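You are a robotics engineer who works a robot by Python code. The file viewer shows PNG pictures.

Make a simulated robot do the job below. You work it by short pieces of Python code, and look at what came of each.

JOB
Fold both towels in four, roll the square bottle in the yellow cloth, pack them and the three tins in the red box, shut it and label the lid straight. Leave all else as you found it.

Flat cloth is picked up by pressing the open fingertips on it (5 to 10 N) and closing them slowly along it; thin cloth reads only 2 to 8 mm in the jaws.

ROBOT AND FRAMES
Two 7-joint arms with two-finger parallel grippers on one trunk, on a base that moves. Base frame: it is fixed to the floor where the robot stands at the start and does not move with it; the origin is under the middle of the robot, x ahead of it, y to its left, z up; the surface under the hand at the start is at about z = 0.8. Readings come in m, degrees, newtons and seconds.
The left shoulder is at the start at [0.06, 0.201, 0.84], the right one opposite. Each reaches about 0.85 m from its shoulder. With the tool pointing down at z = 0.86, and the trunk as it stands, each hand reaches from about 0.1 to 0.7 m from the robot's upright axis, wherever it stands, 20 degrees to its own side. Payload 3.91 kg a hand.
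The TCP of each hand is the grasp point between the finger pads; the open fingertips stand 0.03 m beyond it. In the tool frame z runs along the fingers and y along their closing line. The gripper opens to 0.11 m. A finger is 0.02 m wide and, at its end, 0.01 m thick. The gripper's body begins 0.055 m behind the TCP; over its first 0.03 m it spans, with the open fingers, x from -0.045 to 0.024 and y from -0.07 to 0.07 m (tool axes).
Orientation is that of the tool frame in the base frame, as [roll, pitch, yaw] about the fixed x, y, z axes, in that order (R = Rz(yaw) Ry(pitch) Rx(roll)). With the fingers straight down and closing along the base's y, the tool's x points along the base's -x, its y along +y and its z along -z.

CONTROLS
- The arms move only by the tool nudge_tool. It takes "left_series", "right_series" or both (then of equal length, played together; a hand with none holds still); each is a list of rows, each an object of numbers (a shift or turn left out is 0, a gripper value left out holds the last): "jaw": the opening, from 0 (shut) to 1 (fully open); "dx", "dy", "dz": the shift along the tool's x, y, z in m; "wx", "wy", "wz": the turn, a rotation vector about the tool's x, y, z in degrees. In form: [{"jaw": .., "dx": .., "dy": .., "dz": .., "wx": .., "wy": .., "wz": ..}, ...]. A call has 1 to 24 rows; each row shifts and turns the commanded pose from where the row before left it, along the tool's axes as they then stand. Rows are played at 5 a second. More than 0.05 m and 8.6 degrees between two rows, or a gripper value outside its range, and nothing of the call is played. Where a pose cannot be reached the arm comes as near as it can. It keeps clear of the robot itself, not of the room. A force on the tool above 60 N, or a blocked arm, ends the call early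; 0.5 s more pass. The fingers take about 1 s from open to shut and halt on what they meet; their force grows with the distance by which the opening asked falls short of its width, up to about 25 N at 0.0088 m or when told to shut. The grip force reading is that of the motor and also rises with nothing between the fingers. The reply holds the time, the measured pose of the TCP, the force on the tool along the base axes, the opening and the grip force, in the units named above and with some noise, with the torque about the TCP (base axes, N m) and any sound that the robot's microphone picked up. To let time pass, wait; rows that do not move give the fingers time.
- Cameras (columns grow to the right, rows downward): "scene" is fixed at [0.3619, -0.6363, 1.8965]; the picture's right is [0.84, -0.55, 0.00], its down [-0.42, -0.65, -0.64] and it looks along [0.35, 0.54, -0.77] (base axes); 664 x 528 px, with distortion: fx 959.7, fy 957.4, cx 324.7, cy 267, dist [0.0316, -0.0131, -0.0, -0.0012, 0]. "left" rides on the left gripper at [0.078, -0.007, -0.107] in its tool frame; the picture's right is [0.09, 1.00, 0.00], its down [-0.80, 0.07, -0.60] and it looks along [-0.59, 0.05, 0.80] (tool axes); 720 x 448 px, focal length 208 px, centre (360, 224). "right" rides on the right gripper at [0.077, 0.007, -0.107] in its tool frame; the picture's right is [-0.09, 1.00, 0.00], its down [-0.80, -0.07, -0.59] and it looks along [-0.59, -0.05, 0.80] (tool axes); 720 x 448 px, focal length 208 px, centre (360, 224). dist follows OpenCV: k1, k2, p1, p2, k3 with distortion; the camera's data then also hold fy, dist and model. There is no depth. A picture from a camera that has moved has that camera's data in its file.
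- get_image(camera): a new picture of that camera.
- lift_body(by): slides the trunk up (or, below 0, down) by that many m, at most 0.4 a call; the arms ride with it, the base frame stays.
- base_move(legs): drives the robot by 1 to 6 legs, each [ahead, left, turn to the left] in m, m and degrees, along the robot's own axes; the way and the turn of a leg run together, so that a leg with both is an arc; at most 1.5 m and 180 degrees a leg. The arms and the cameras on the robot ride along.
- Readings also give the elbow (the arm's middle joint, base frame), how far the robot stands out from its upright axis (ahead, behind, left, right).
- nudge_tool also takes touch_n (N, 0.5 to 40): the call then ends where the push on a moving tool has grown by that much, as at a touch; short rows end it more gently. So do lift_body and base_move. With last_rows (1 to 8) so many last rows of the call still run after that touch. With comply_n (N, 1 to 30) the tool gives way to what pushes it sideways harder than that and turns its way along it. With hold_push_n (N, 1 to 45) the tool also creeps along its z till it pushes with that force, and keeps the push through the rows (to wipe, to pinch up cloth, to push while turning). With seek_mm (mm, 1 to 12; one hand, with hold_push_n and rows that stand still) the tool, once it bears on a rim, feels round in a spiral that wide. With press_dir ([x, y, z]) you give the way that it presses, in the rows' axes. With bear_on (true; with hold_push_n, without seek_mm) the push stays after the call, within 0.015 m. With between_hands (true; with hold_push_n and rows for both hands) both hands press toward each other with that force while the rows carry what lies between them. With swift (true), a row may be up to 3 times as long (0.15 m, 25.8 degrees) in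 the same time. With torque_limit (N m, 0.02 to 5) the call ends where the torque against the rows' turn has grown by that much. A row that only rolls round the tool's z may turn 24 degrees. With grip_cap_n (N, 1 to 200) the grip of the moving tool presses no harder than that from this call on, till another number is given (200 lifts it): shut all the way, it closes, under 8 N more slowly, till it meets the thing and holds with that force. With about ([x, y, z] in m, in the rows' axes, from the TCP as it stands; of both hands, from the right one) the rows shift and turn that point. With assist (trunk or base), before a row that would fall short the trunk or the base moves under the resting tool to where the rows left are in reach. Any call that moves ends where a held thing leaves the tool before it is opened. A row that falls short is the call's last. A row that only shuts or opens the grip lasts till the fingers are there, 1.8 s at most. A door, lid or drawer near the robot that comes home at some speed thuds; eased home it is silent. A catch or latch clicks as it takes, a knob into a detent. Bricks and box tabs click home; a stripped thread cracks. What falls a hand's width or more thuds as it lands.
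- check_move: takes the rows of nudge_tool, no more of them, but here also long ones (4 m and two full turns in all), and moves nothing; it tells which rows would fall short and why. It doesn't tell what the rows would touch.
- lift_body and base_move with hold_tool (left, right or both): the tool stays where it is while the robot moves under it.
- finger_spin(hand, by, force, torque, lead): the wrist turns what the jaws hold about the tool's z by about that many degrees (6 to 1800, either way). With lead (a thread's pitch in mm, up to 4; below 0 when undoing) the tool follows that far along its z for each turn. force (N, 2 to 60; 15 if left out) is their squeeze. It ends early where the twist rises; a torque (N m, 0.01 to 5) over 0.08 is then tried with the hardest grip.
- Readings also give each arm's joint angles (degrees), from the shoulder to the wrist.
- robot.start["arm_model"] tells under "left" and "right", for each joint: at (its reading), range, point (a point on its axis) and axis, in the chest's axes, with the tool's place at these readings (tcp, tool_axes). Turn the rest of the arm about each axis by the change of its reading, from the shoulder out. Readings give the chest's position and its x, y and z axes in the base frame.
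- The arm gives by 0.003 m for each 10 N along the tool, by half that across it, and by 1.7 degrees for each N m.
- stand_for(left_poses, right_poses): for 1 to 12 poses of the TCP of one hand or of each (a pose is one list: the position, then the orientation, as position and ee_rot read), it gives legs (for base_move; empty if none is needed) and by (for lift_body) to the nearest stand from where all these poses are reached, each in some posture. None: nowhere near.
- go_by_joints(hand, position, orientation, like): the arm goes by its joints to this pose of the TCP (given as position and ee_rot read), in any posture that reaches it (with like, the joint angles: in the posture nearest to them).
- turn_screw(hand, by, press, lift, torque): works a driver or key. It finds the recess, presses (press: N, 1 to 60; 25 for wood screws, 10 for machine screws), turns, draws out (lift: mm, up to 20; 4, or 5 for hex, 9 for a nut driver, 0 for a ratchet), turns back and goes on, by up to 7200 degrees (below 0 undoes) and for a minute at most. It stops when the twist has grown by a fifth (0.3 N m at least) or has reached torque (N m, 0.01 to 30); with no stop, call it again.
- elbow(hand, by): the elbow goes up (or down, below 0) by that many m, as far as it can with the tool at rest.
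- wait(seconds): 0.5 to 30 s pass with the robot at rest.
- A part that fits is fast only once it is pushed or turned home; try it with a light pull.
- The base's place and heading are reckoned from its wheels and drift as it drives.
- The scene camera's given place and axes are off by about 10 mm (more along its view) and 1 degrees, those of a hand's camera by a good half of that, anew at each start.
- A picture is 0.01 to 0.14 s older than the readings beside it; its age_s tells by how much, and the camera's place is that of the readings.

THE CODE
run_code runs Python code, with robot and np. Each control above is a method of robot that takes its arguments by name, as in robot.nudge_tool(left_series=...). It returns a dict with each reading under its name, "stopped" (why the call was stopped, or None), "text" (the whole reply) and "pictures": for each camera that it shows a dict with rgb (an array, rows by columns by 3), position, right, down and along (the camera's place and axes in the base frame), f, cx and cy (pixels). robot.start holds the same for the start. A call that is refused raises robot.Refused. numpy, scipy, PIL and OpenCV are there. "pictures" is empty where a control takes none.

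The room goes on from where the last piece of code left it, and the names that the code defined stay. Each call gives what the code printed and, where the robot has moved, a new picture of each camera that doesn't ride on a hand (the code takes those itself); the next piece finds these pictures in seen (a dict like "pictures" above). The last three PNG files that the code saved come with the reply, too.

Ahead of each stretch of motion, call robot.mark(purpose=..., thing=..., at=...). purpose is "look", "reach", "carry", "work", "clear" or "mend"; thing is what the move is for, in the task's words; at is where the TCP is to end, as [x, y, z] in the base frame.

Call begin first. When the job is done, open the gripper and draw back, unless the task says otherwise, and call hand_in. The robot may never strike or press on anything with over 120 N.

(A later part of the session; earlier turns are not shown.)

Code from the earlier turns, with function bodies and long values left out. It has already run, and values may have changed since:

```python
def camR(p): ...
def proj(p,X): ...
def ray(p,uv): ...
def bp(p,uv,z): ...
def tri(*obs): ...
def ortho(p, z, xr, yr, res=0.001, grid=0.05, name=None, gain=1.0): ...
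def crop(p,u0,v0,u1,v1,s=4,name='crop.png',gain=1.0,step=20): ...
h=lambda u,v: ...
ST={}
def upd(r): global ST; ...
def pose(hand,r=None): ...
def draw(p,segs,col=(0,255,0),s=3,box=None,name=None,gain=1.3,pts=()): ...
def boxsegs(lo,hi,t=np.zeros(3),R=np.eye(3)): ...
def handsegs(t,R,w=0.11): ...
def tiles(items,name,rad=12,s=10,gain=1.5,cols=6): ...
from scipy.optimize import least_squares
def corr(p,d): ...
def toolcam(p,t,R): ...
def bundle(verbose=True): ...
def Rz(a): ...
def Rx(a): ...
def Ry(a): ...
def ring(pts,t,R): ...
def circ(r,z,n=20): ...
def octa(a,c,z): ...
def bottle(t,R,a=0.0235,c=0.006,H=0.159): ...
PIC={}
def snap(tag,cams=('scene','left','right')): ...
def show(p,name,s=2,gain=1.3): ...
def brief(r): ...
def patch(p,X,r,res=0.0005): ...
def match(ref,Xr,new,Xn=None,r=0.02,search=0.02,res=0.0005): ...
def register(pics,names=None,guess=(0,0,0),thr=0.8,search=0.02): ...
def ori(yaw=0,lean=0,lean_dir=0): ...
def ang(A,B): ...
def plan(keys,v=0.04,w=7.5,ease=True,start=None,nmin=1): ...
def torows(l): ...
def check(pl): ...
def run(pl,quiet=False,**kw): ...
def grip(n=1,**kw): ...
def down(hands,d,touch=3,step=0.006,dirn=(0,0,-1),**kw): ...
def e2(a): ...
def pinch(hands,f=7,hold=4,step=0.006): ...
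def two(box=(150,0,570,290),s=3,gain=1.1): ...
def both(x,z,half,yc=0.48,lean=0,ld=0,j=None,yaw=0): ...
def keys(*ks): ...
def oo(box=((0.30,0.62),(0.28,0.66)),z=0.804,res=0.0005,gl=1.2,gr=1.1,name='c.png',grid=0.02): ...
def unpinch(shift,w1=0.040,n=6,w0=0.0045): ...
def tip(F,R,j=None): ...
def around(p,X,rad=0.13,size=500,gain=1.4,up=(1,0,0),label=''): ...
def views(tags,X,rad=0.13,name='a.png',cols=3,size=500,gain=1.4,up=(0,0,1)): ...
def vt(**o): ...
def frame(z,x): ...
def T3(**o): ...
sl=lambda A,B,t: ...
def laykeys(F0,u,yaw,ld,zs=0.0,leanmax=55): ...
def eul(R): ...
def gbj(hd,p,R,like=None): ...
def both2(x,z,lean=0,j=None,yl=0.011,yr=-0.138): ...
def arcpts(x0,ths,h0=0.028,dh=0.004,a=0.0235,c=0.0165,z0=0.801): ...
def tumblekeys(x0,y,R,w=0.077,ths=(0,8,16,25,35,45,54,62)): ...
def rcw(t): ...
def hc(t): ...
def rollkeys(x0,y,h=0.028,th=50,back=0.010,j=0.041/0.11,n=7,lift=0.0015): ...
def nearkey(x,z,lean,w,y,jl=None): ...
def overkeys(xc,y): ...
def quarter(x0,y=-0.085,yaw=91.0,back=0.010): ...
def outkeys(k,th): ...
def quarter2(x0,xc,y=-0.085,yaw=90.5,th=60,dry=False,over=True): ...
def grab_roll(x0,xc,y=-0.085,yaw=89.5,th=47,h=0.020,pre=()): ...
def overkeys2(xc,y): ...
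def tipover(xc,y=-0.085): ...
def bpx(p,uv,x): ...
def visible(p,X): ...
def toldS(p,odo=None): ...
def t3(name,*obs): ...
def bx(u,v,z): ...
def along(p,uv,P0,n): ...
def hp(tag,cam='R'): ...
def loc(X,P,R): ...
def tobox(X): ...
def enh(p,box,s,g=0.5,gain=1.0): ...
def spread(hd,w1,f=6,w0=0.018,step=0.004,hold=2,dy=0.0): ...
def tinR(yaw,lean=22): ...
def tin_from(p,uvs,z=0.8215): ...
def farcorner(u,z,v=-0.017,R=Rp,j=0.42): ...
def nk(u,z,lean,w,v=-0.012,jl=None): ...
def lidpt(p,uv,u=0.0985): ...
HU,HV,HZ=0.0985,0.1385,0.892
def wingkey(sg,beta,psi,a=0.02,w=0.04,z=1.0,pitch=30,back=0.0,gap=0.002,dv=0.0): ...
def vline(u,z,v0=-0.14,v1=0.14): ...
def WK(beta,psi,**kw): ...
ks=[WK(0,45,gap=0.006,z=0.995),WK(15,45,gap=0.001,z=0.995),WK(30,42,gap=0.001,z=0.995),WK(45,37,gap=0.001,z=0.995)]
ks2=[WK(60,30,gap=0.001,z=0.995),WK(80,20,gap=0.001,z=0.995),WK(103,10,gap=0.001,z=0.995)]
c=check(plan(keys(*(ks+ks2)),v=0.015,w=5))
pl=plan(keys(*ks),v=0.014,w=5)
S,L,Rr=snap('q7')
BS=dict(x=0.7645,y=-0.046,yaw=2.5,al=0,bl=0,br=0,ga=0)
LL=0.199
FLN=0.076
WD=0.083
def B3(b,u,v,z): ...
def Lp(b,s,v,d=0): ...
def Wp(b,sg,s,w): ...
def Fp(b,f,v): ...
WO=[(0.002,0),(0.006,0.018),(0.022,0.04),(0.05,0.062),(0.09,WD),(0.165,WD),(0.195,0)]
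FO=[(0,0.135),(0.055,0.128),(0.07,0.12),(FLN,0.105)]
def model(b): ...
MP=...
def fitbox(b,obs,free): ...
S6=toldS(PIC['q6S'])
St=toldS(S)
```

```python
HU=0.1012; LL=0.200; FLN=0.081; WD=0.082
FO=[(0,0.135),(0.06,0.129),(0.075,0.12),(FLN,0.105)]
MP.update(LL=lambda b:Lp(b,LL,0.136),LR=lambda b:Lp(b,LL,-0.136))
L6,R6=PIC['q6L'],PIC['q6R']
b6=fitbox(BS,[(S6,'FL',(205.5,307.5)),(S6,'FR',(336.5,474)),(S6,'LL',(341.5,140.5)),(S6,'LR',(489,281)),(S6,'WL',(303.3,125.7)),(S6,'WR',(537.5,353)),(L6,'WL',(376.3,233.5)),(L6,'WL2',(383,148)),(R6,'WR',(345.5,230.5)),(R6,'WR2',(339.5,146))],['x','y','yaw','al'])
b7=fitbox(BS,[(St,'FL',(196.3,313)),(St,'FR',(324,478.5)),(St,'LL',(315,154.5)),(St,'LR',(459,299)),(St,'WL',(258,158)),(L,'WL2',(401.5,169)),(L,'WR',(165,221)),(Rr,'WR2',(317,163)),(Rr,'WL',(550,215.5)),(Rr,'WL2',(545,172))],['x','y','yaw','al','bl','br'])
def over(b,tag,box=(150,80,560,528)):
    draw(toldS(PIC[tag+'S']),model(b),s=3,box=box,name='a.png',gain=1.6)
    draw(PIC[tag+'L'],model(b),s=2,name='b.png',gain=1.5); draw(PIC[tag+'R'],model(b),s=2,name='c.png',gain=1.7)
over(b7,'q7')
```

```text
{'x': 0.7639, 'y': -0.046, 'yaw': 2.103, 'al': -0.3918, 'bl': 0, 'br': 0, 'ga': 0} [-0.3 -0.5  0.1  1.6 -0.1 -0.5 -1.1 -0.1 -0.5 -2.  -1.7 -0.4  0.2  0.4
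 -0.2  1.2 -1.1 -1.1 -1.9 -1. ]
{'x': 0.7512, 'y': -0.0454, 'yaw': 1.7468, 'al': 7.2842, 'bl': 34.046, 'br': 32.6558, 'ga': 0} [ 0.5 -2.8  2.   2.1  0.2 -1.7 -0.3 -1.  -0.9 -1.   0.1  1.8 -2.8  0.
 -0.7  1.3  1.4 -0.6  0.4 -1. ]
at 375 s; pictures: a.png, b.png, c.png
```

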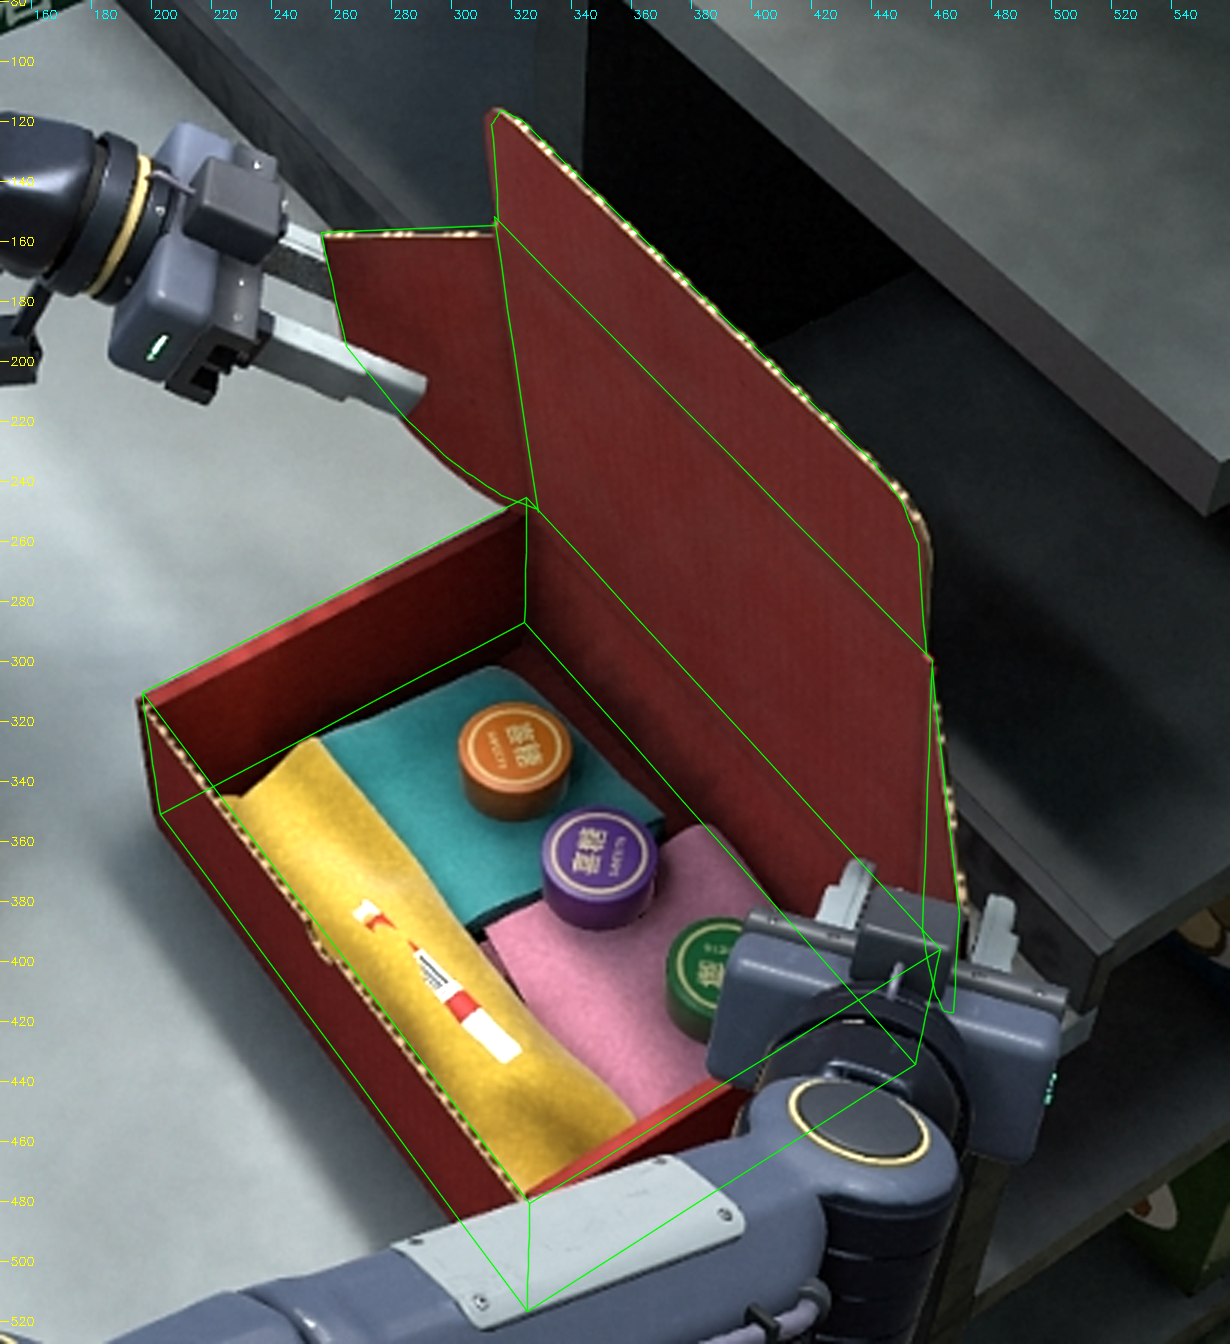

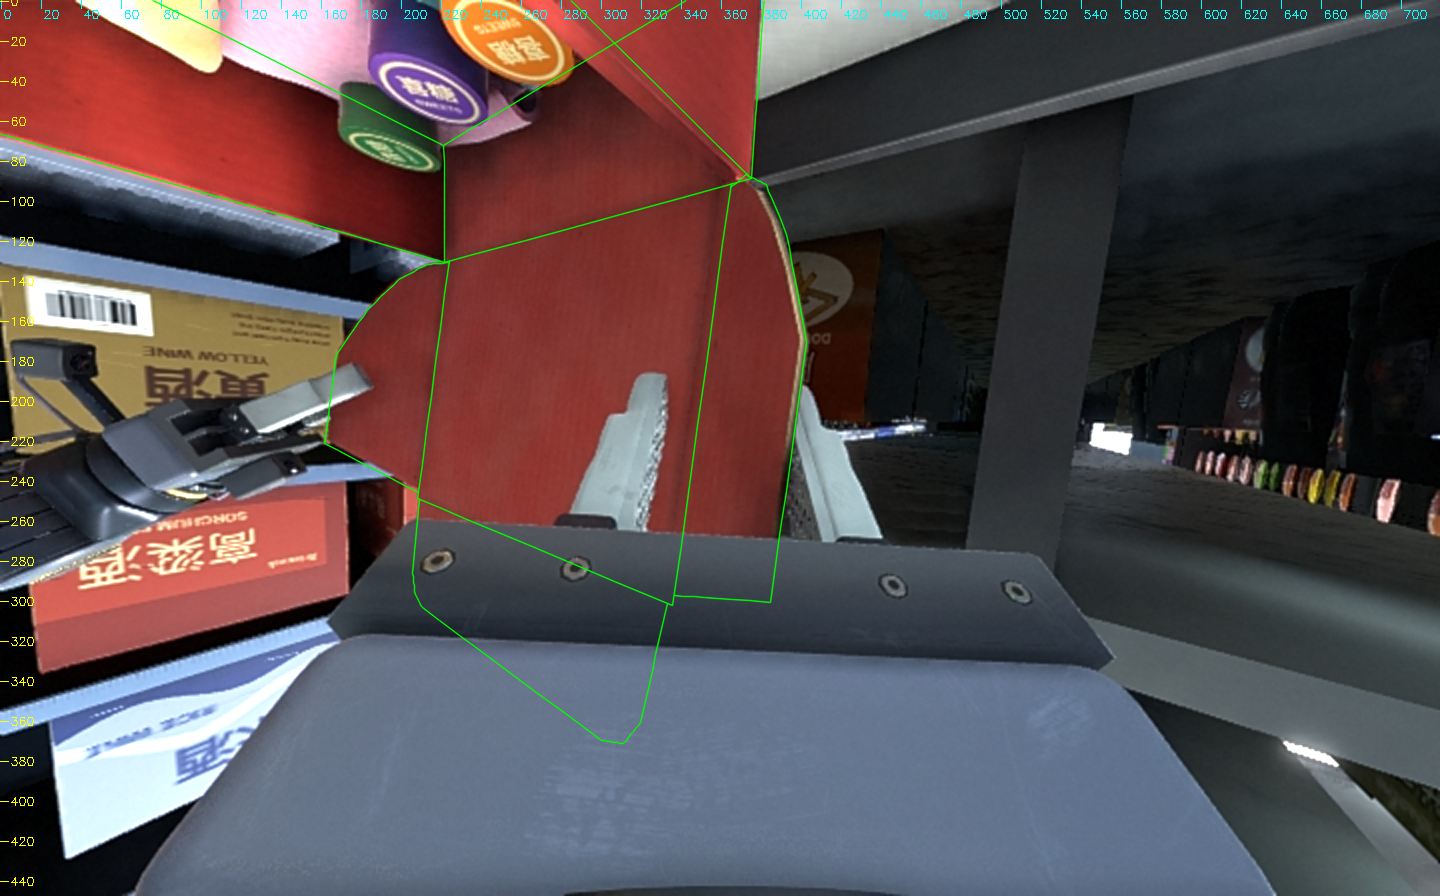

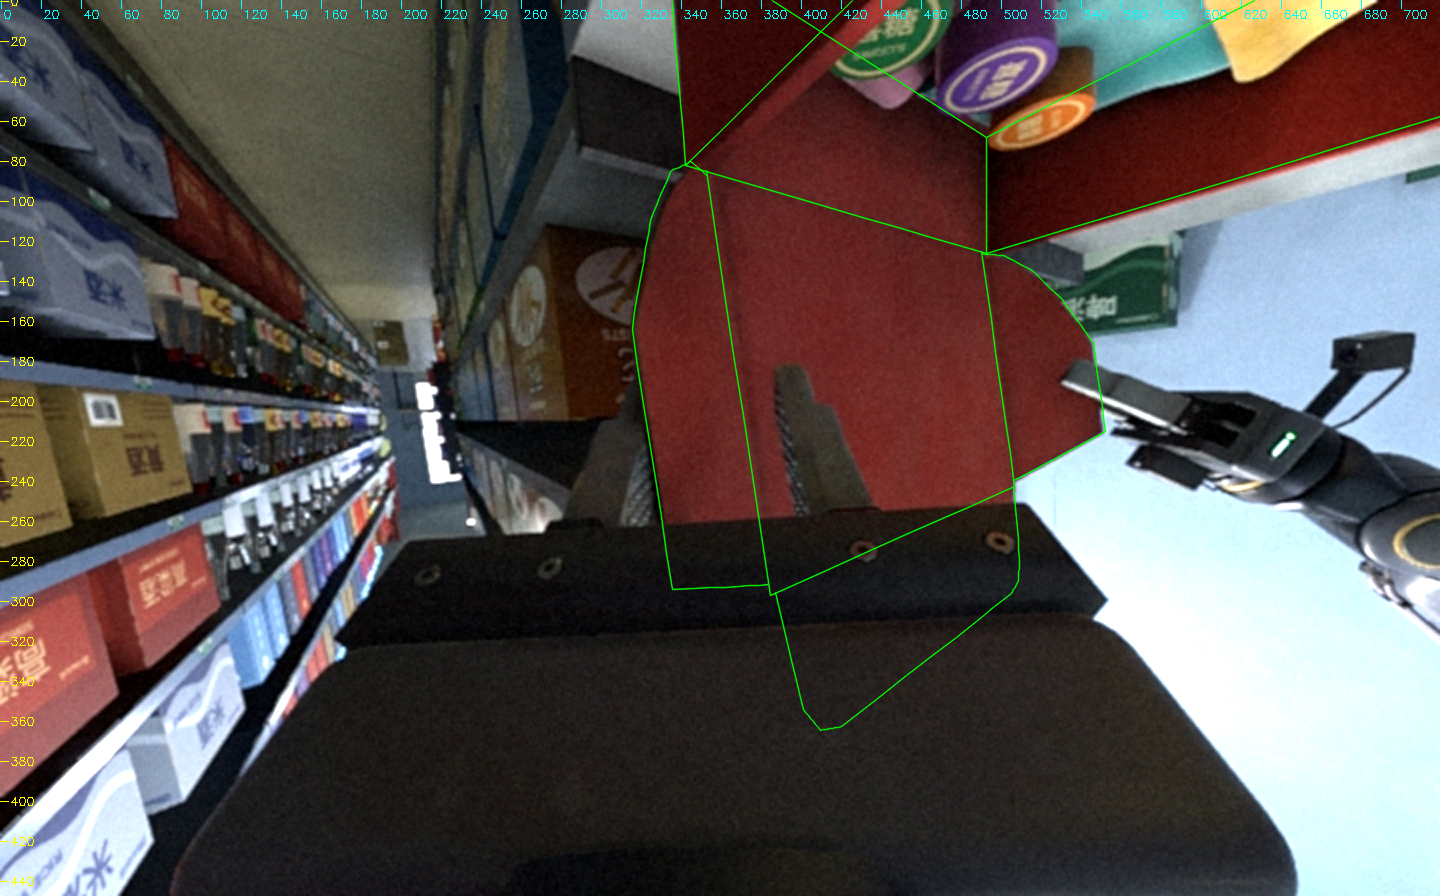

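```python
def edge_in_tool(b,sg,hd):
    p,R=pose(hd); A=R.T@(Wp(b,sg,0.09,WD)-p); B=R.T@(Wp(b,sg,0.165,WD)-p); t=-A[0]/(B[0]-A[0]); X=A+t*(B-A)
    return X.round(4),round(0.09+t*0.075,4)
print(edge_in_tool(b7,1,'left'),edge_in_tool(b7,-1,'right'))
def wk2(b,sg,beta,psi,a,s,w=0.04,pitch=30,off=0.0,al=None):
    """outer pad against the wing (edge while beta+psi<=90, else fingertip on the face); a = depth of the edge behind the tip"""
    c=dict(b); c['bl']=c['br']=beta
    if al is not None: c['al']=al
    h=b['yaw']-sg*psi; R=ori(h,90-pitch,h)
    E=Wp(c,sg,s,WD); yo=sg*R[:,1]
    F=E+R[:,2]*a   # pad line at the tip, if the edge lay on the pad
    n=np.cross(Wp(c,sg,s+0.01,WD)-E,Wp(c,sg,s,0)-E); n/=np.linalg.norm(n); n*=np.sign(n@yo)
    pen=(F-E)@n
    if pen<0: F=F+yo*(-pen/(yo@n))
    F=F+yo*(off-w/2)
    return tip(F,R,w/0.11)
for sg,hd in((1,'left'),(-1,'right')):
    X,s=edge_in_tool(b7,sg,hd); print(wk2(b7,sg,b7['bl' if sg>0 else 'br'],37,0.03-X[2],s)[0]-pose(hd)[0])
```

```text
(array([ 0.    ,  0.0177, -0.0103]), np.float64(0.1302)) (array([ 0.    , -0.0171, -0.0131]), np.float64(0.1311))
[-0.0017 -0.0018 -0.    ]
[-0.0015  0.0023 -0.    ]
at 375 s; pictures: none, as the robot has not moved
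```

```python
def WK2(b,beta,psi,w=0.04,off=0.002,al=None,a=(0.0403,0.043)): return {'left':wk2(b,1,beta,psi,a[0],0.130,w,off=off,al=al),'right':wk2(b,-1,beta,psi,a[1],0.131,w,off=off,al=al)}
ks=[WK2(b7,47,32),WK2(b7,62,24),WK2(b7,80,14,0.036),WK2(b7,95,8,0.033),WK2(b7,110,6,0.03)]
pl=plan(keys(*ks),v=0.012,w=4)
for k in pl['left']: print(tobox(k[0]).round(3),end=' ')
c=check(pl)
if 'every row is in reach' in c['text']:
    robot.mark(purpose='work',thing='wings of the lid',at=[float(x) for x in ks[-1]['right'][0]])
    r=run(pl)
S,L,Rr=snap('q8'); St=toldS(S)
b8=dict(b7,bl=110,br=110); over(b8,'q8')
```

```text
[0.025 0.188 1.01 ] [0.02  0.184 1.01 ] [0.013 0.176 1.008] [0.008 0.168 1.008] [0.003 0.16  1.007] [0.001 0.152 1.006] [-0.001  0.145  1.006] [-0.001  0.137  1.006] [-0.001  0.128  1.006] [0.003 0.118 1.006] [0.006 0.113 1.006] 10 rows; check: every row is in reach
t 377.6 stopped: None
  left [0.7649 0.0681 1.0067] [179.9  60.3 176.2] F [-1.6  1.5 -0.8] w 0.0298 g 1.9 q [-48  62 -26  95  53 -27 -29]
  right [ 0.7742 -0.1579  1.0063] [ 179.9   59.9 -172.7] F [-0.1 -2.9  1.1] w 0.0295 g 1.4 q [ 51  52  53 105  30 -28 -88]
   left joints allow a turn about the tool's z of: [280.0, -300.0] | right joints allow a turn about the tool's z of: [340.0, -230.0] | trunk travel left (down, up): [-0.572, 0.018] | robot x, y, heading: [0.1518, 0.116, -0.4] | chest position: [0.1541, 0.1141, 1.128]
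  miss left [-0.3  0.6  0.7] 0.6
  miss right [-0.2  0.1  0.6] 0.4
at 378 s; pictures: scene, a.png, b.png, c.png
```

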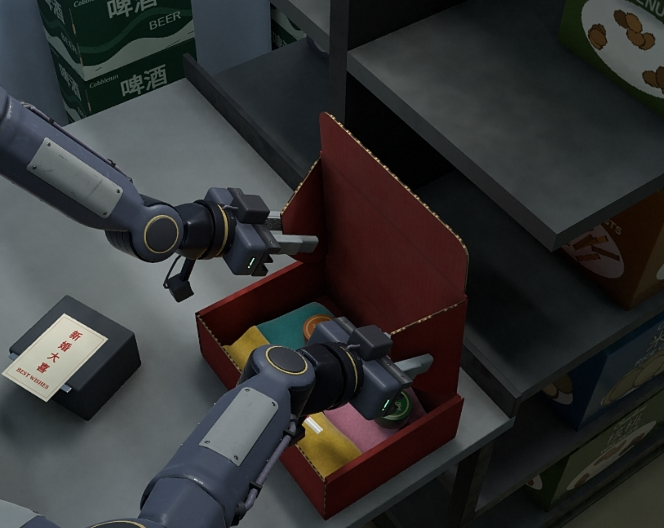

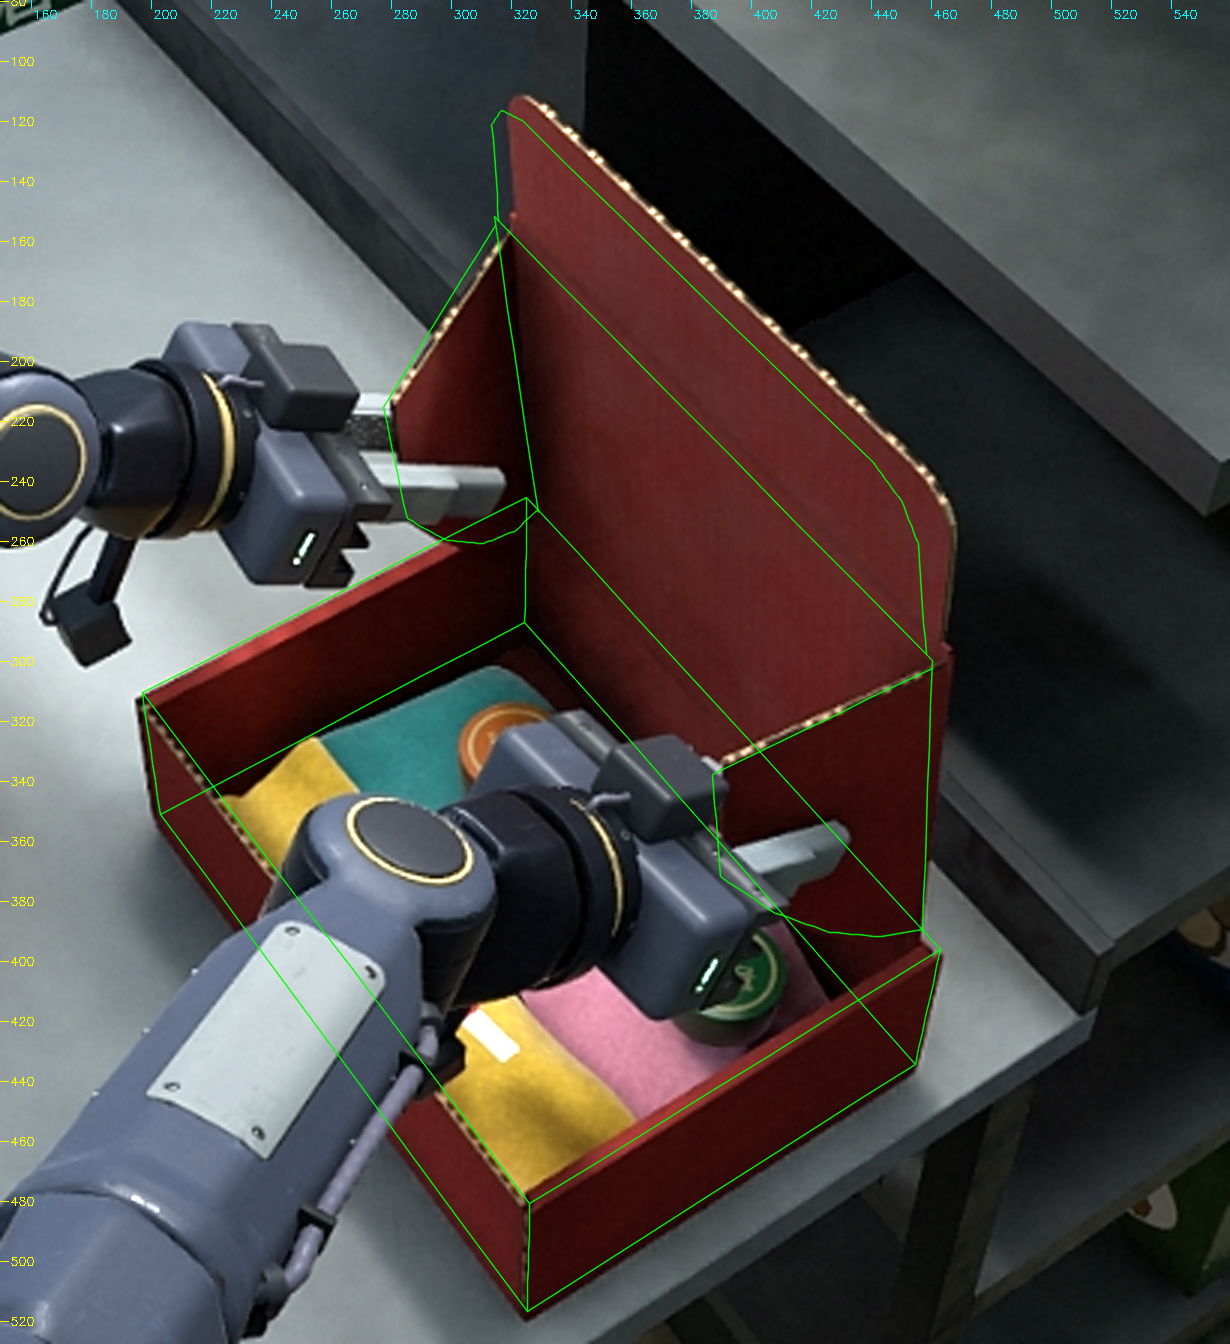

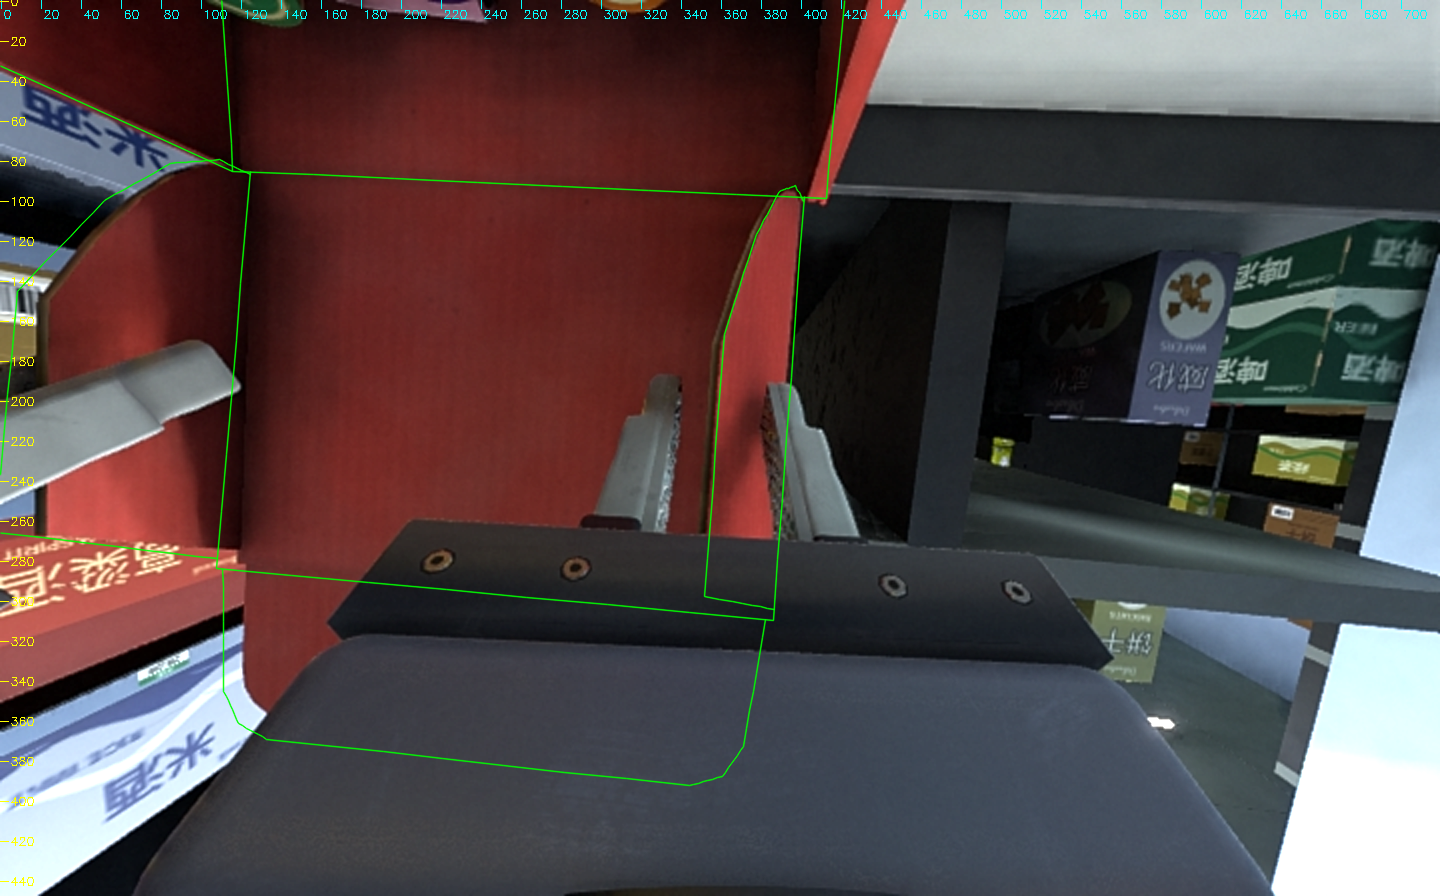

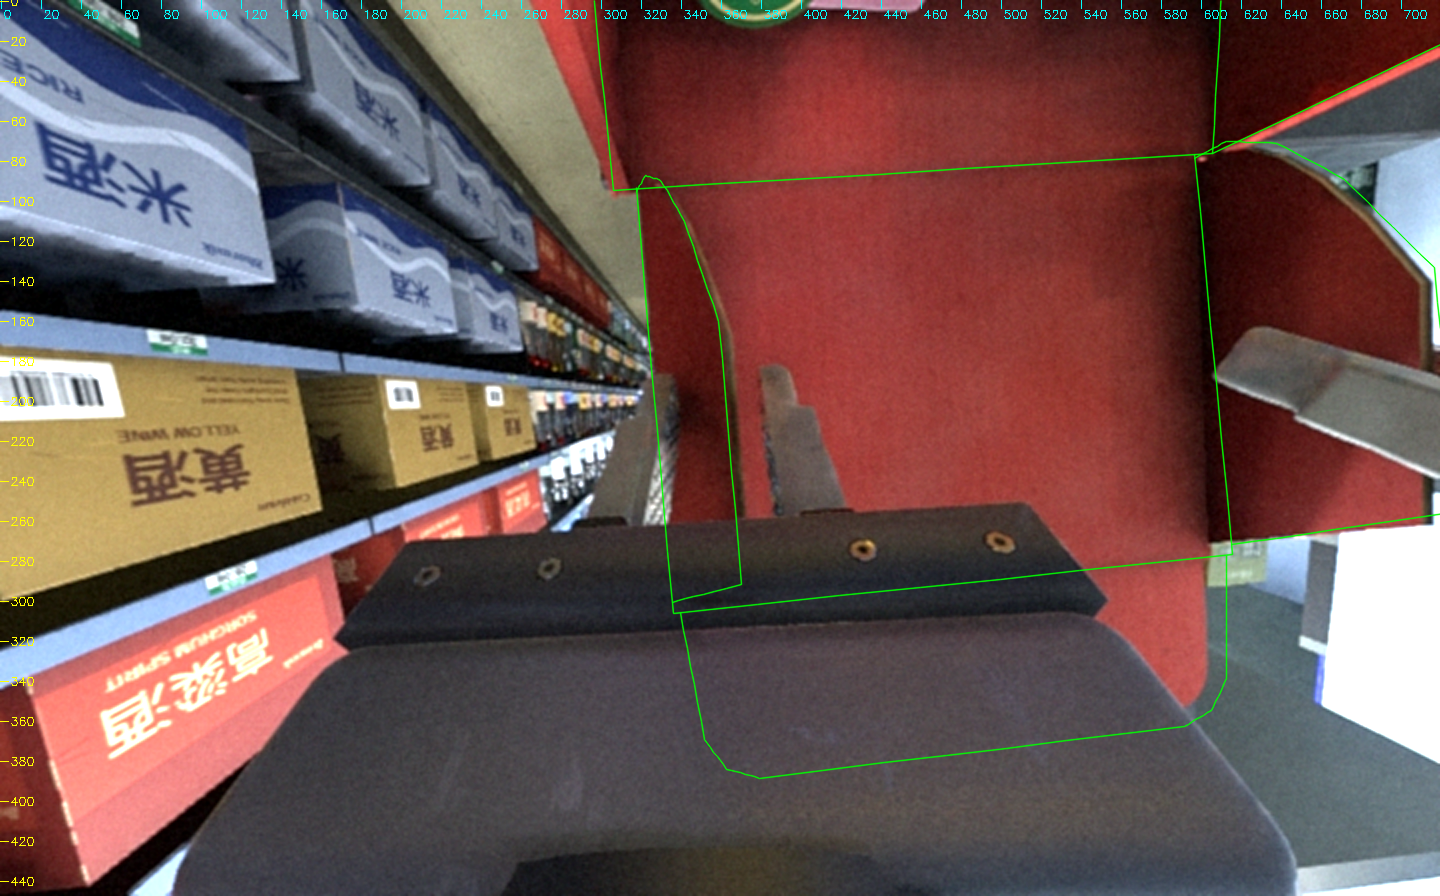

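```python
robot.mark(purpose='clear',thing='wings of the lid',at=[float(x) for x in pose('right')[0]])
r=grip(left=0.07/0.11,right=0.07/0.11)
S,L,Rr=snap('q9'); St=toldS(S)
b9=dict(b7,bl=95,br=95,al=5.5); over(b9,'q9')
```

```text
t 379.4 stopped: None
  left [0.765  0.0666 1.0061] [-179.8   60.1  175.8] F [-2.2 -0.5 -1.7] w 0.07 g 0.3 q [-48  62 -26  94  52 -27 -29]
  right [ 0.7747 -0.1571  1.0062] [ 179.9   59.9 -172.4] F [-0.3 -0.5  0.8] w 0.0696 g 0.0 q [ 51  52  53 105  30 -27 -88]
   left joints allow a turn about the tool's z of: [280.0, -300.0] | right joints allow a turn about the tool's z of: [340.0, -230.0] | trunk travel left (down, up): [-0.572, 0.018] | robot x, y, heading: [0.1518, 0.116, -0.4] | chest position: [0.1541, 0.1141, 1.1281]
at 379 s; pictures: scene, a.png, b.png, c.png
```

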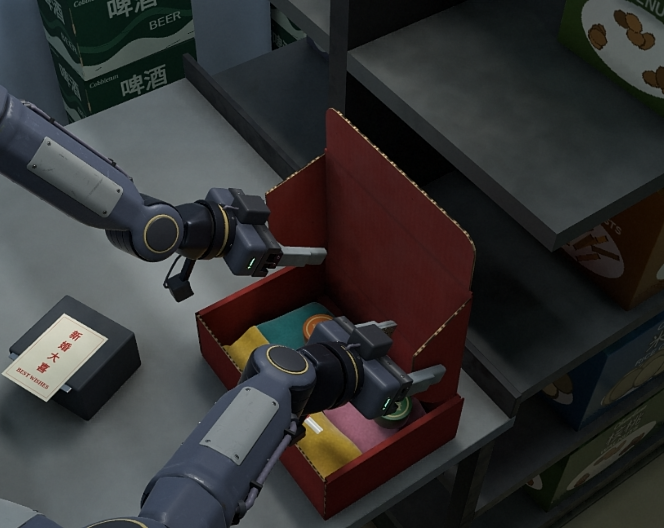

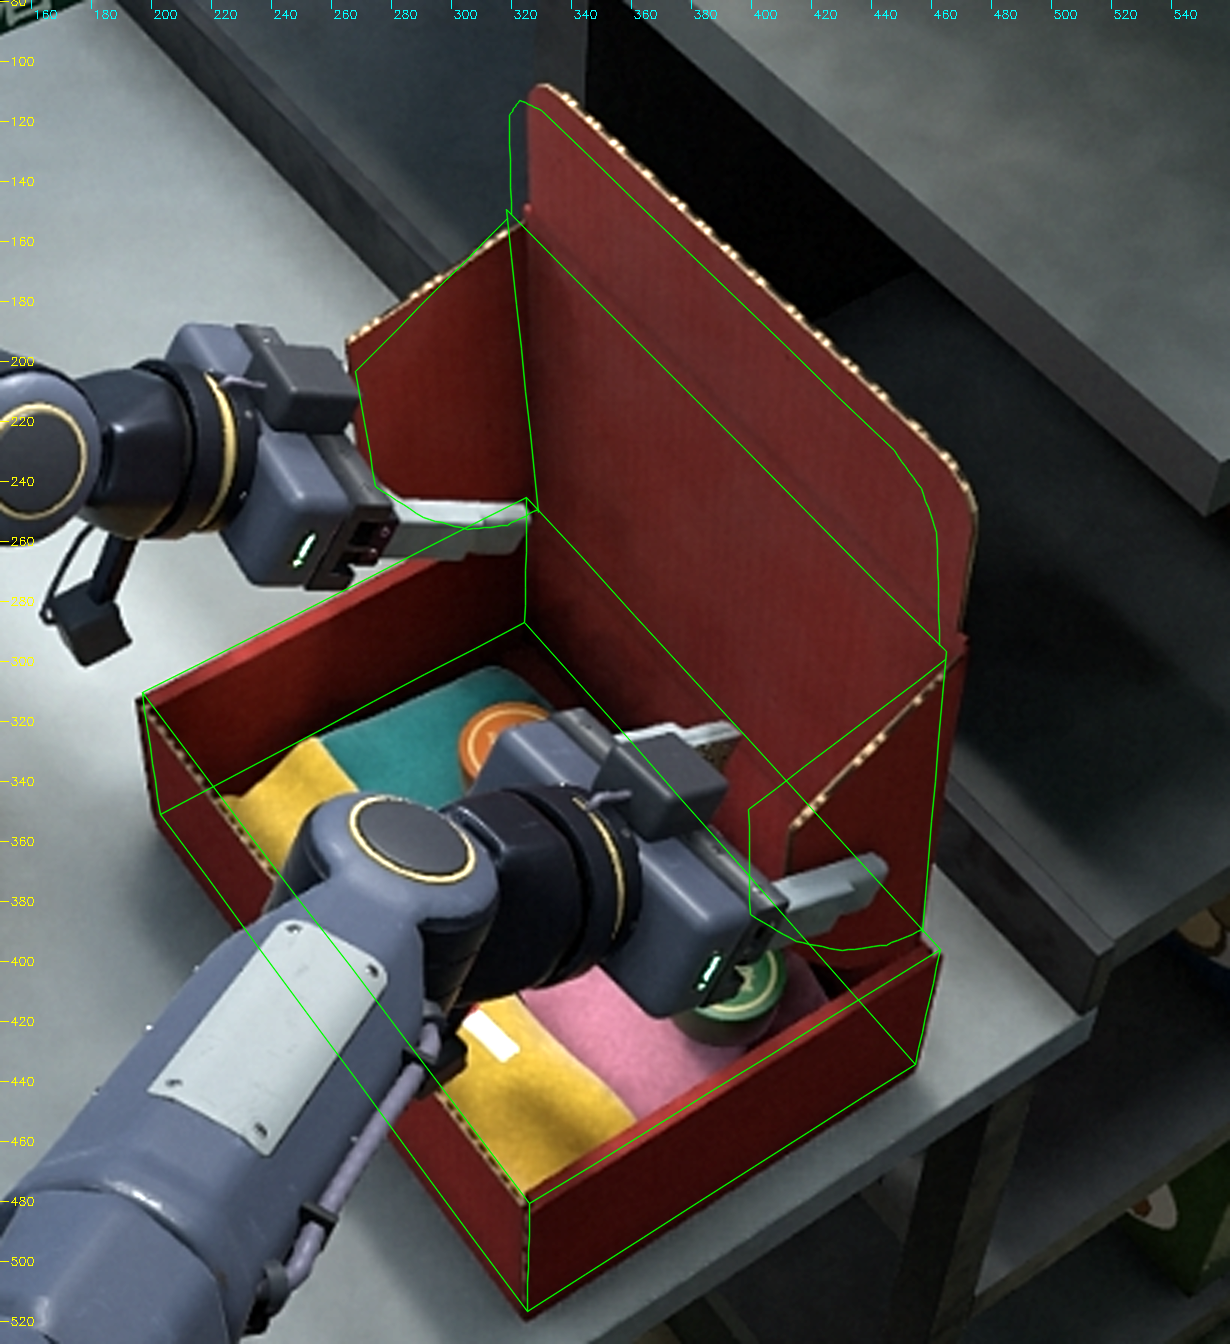

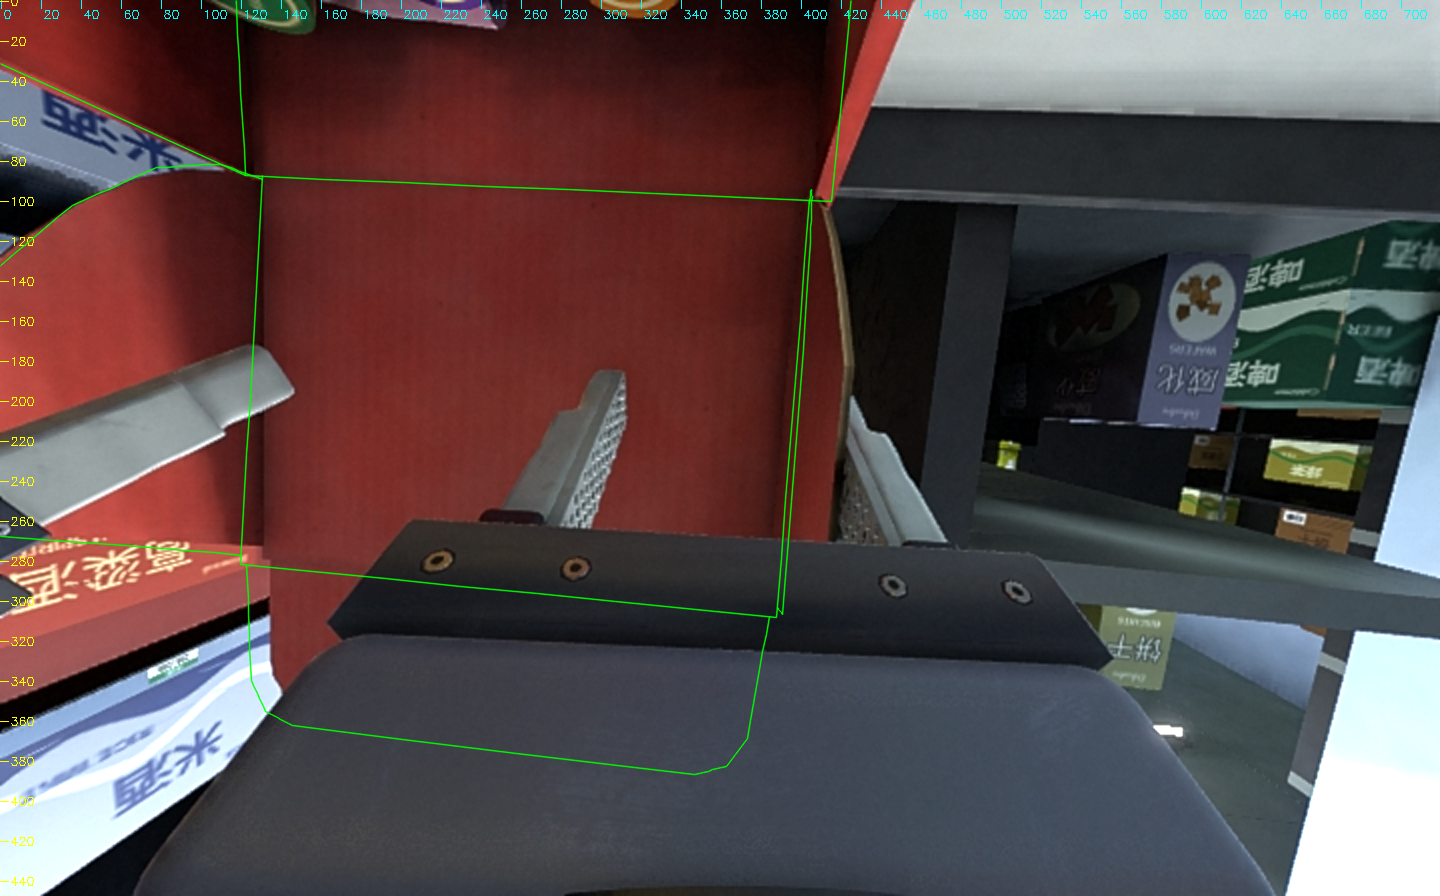

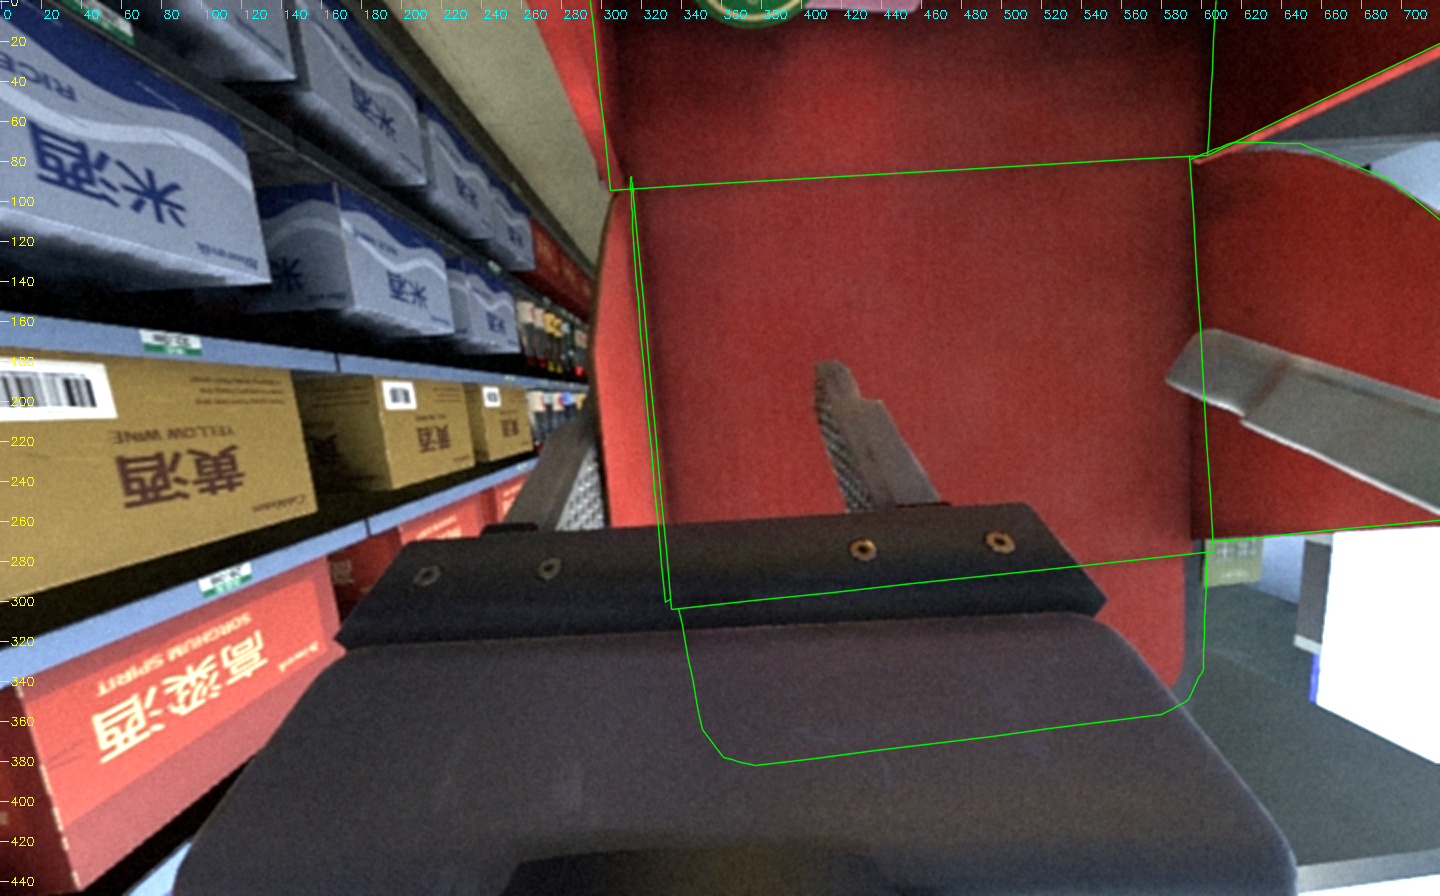

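```python
crop(St,240,90,500,420,s=4,name='a.png',gain=1.8)
b9=fitbox(b9,[(St,'FL',(196.3,313)),(St,'FR',(324,478.5)),(St,'BR',(463,396)),(St,'LL',(325.3,149)),(St,'LR',(470,293)),(St,'WL',(265.5,193.5)),(St,'WR',(413,355.5)),(L,'WL2',(424,183)),(Rr,'WR2',(295,177)),(L,'BL',(412,103)),(Rr,'BR',(301,95))],['x','y','yaw','al','bl','br'])
print(ST.keys() if isinstance(ST,dict) else type(ST))
print({k:v for k,v in ST.items() if 'elbow' in k})
def wk3(b,sg,al,beta,s=0.14,w_=0.05,psi=6,pitch=30,w=0.03,back=0.0,off=0.002):
    """tip of the outer pad on the wing's outer face at (s,w_)"""
    c=dict(b,al=al,bl=beta,br=beta); h=b['yaw']-sg*psi; R=ori(h,90-pitch,h)
    return tip(Wp(c,sg,s,w_)+sg*R[:,1]*(off-w/2)-R[:,2]*back,R,w/0.11)
def WK3(b,*a,**k): return {'left':wk3(b,1,*a,**k),'right':wk3(b,-1,*a,**k)}
def inlid(b,X):
    a=np.radians(b['al']); q=Rz(-b['yaw'])@(X-[b['x'],b['y'],0]); du=q[0]-HU; dz=q[2]-HZ
    return np.array([-du*np.sin(a)+dz*np.cos(a),q[1],-du*np.cos(a)-dz*np.sin(a)])
def inbox(b,X): return Rz(-b['yaw'])@(X-[b['x'],b['y'],0])
for sg,hd in((1,'left'),(-1,'right')):
    p,R=pose(hd); print(hd,inlid(b9,p+0.03*R[:,2]+sg*R[:,1]*0.035).round(4))
a0=b9['al']
ks=[WK3(b9,a0,86,s=0.134,w=0.06),WK3(b9,a0+2,101,w=0.035),WK3(b9,20,102,pitch=28),WK3(b9,35,102,pitch=24),WK3(b9,50,102,pitch=20)]
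pl=plan(keys(*ks),v=0.016,w=4); check(pl)
for k in pl['left']: print(inbox(b9,k[0]).round(3),round(k[2]*0.11,3),' cam',inbox(b9,k[0]+k[1]@[0.078,0,-0.107]).round(3))
```

```text
{'x': 0.7517, 'y': -0.0468, 'yaw': 1.5438, 'al': 3.4449, 'bl': 84.15, 'br': 85.4844, 'ga': 0} [ 1.5 -2.6  2.5  2.9 -0.4  1.5  0.4 -0.6 -0.5 -0.1  1.4 -1.7 -0.3 -1.5
 -0.1 -0.8 -0.8 -1.9  1.4 -3.6  1.2 -1.7]
dict_keys(['stopped', 'text', 'time', 'left_position', 'left_ee_rot', 'left_force', 'left_mean force', 'left_ft_torque', 'left_grip_width', 'left_grasp_force', 'left_joint angles', 'left_elbow', 'right_position', 'right_ee_rot', 'right_force', 'right_mean force', 'right_ft_torque', 'right_grip_width', 'right_grasp_force', 'right_joint angles', 'right_elbow', "left joints allow a turn about the tool's z of", "right joints allow a turn about the tool's z of", 'trunk travel left (down, up)', 'robot x, y, heading', 'stands out', 'chest position', 'chest axes', 'pictures'])
{'left_elbow': [0.411, 0.163, 1.355], 'right_elbow': [0.379, -0.351, 1.253]}
left [0.1022 0.1451 0.0493]
right [ 0.102  -0.1429  0.0455]
11 rows; check: every row is in reach
[0.016 0.113 1.006] 0.07  cam [-0.115  0.127  0.992]
[0.016 0.115 1.015] 0.067  cam [-0.115  0.129  1.001]
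[0.016 0.117 1.031] 0.063  cam [-0.115  0.13   1.016]
[0.01  0.116 1.042] 0.035  cam [-0.121  0.13   1.027]
[-0.003  0.117  1.035] 0.033  cam [-0.134  0.131  1.019]
[-0.017  0.118  1.024] 0.031  cam [-0.148  0.132  1.006]
[-0.029  0.118  1.013] 0.03  cam [-0.159  0.132  0.992]
[-0.04   0.118  1.002] 0.03  cam [-0.169  0.132  0.977]
[-0.049  0.118  0.989] 0.03  cam [-0.178  0.132  0.961]
[-0.057  0.118  0.976] 0.03  cam [-0.185  0.132  0.944]
[-0.064  0.118  0.961] 0.03  cam [-0.191  0.131  0.926]
[-0.067  0.118  0.955] 0.03  cam [-0.193  0.131  0.918]
at 379 s; pictures: scene, a.png
```

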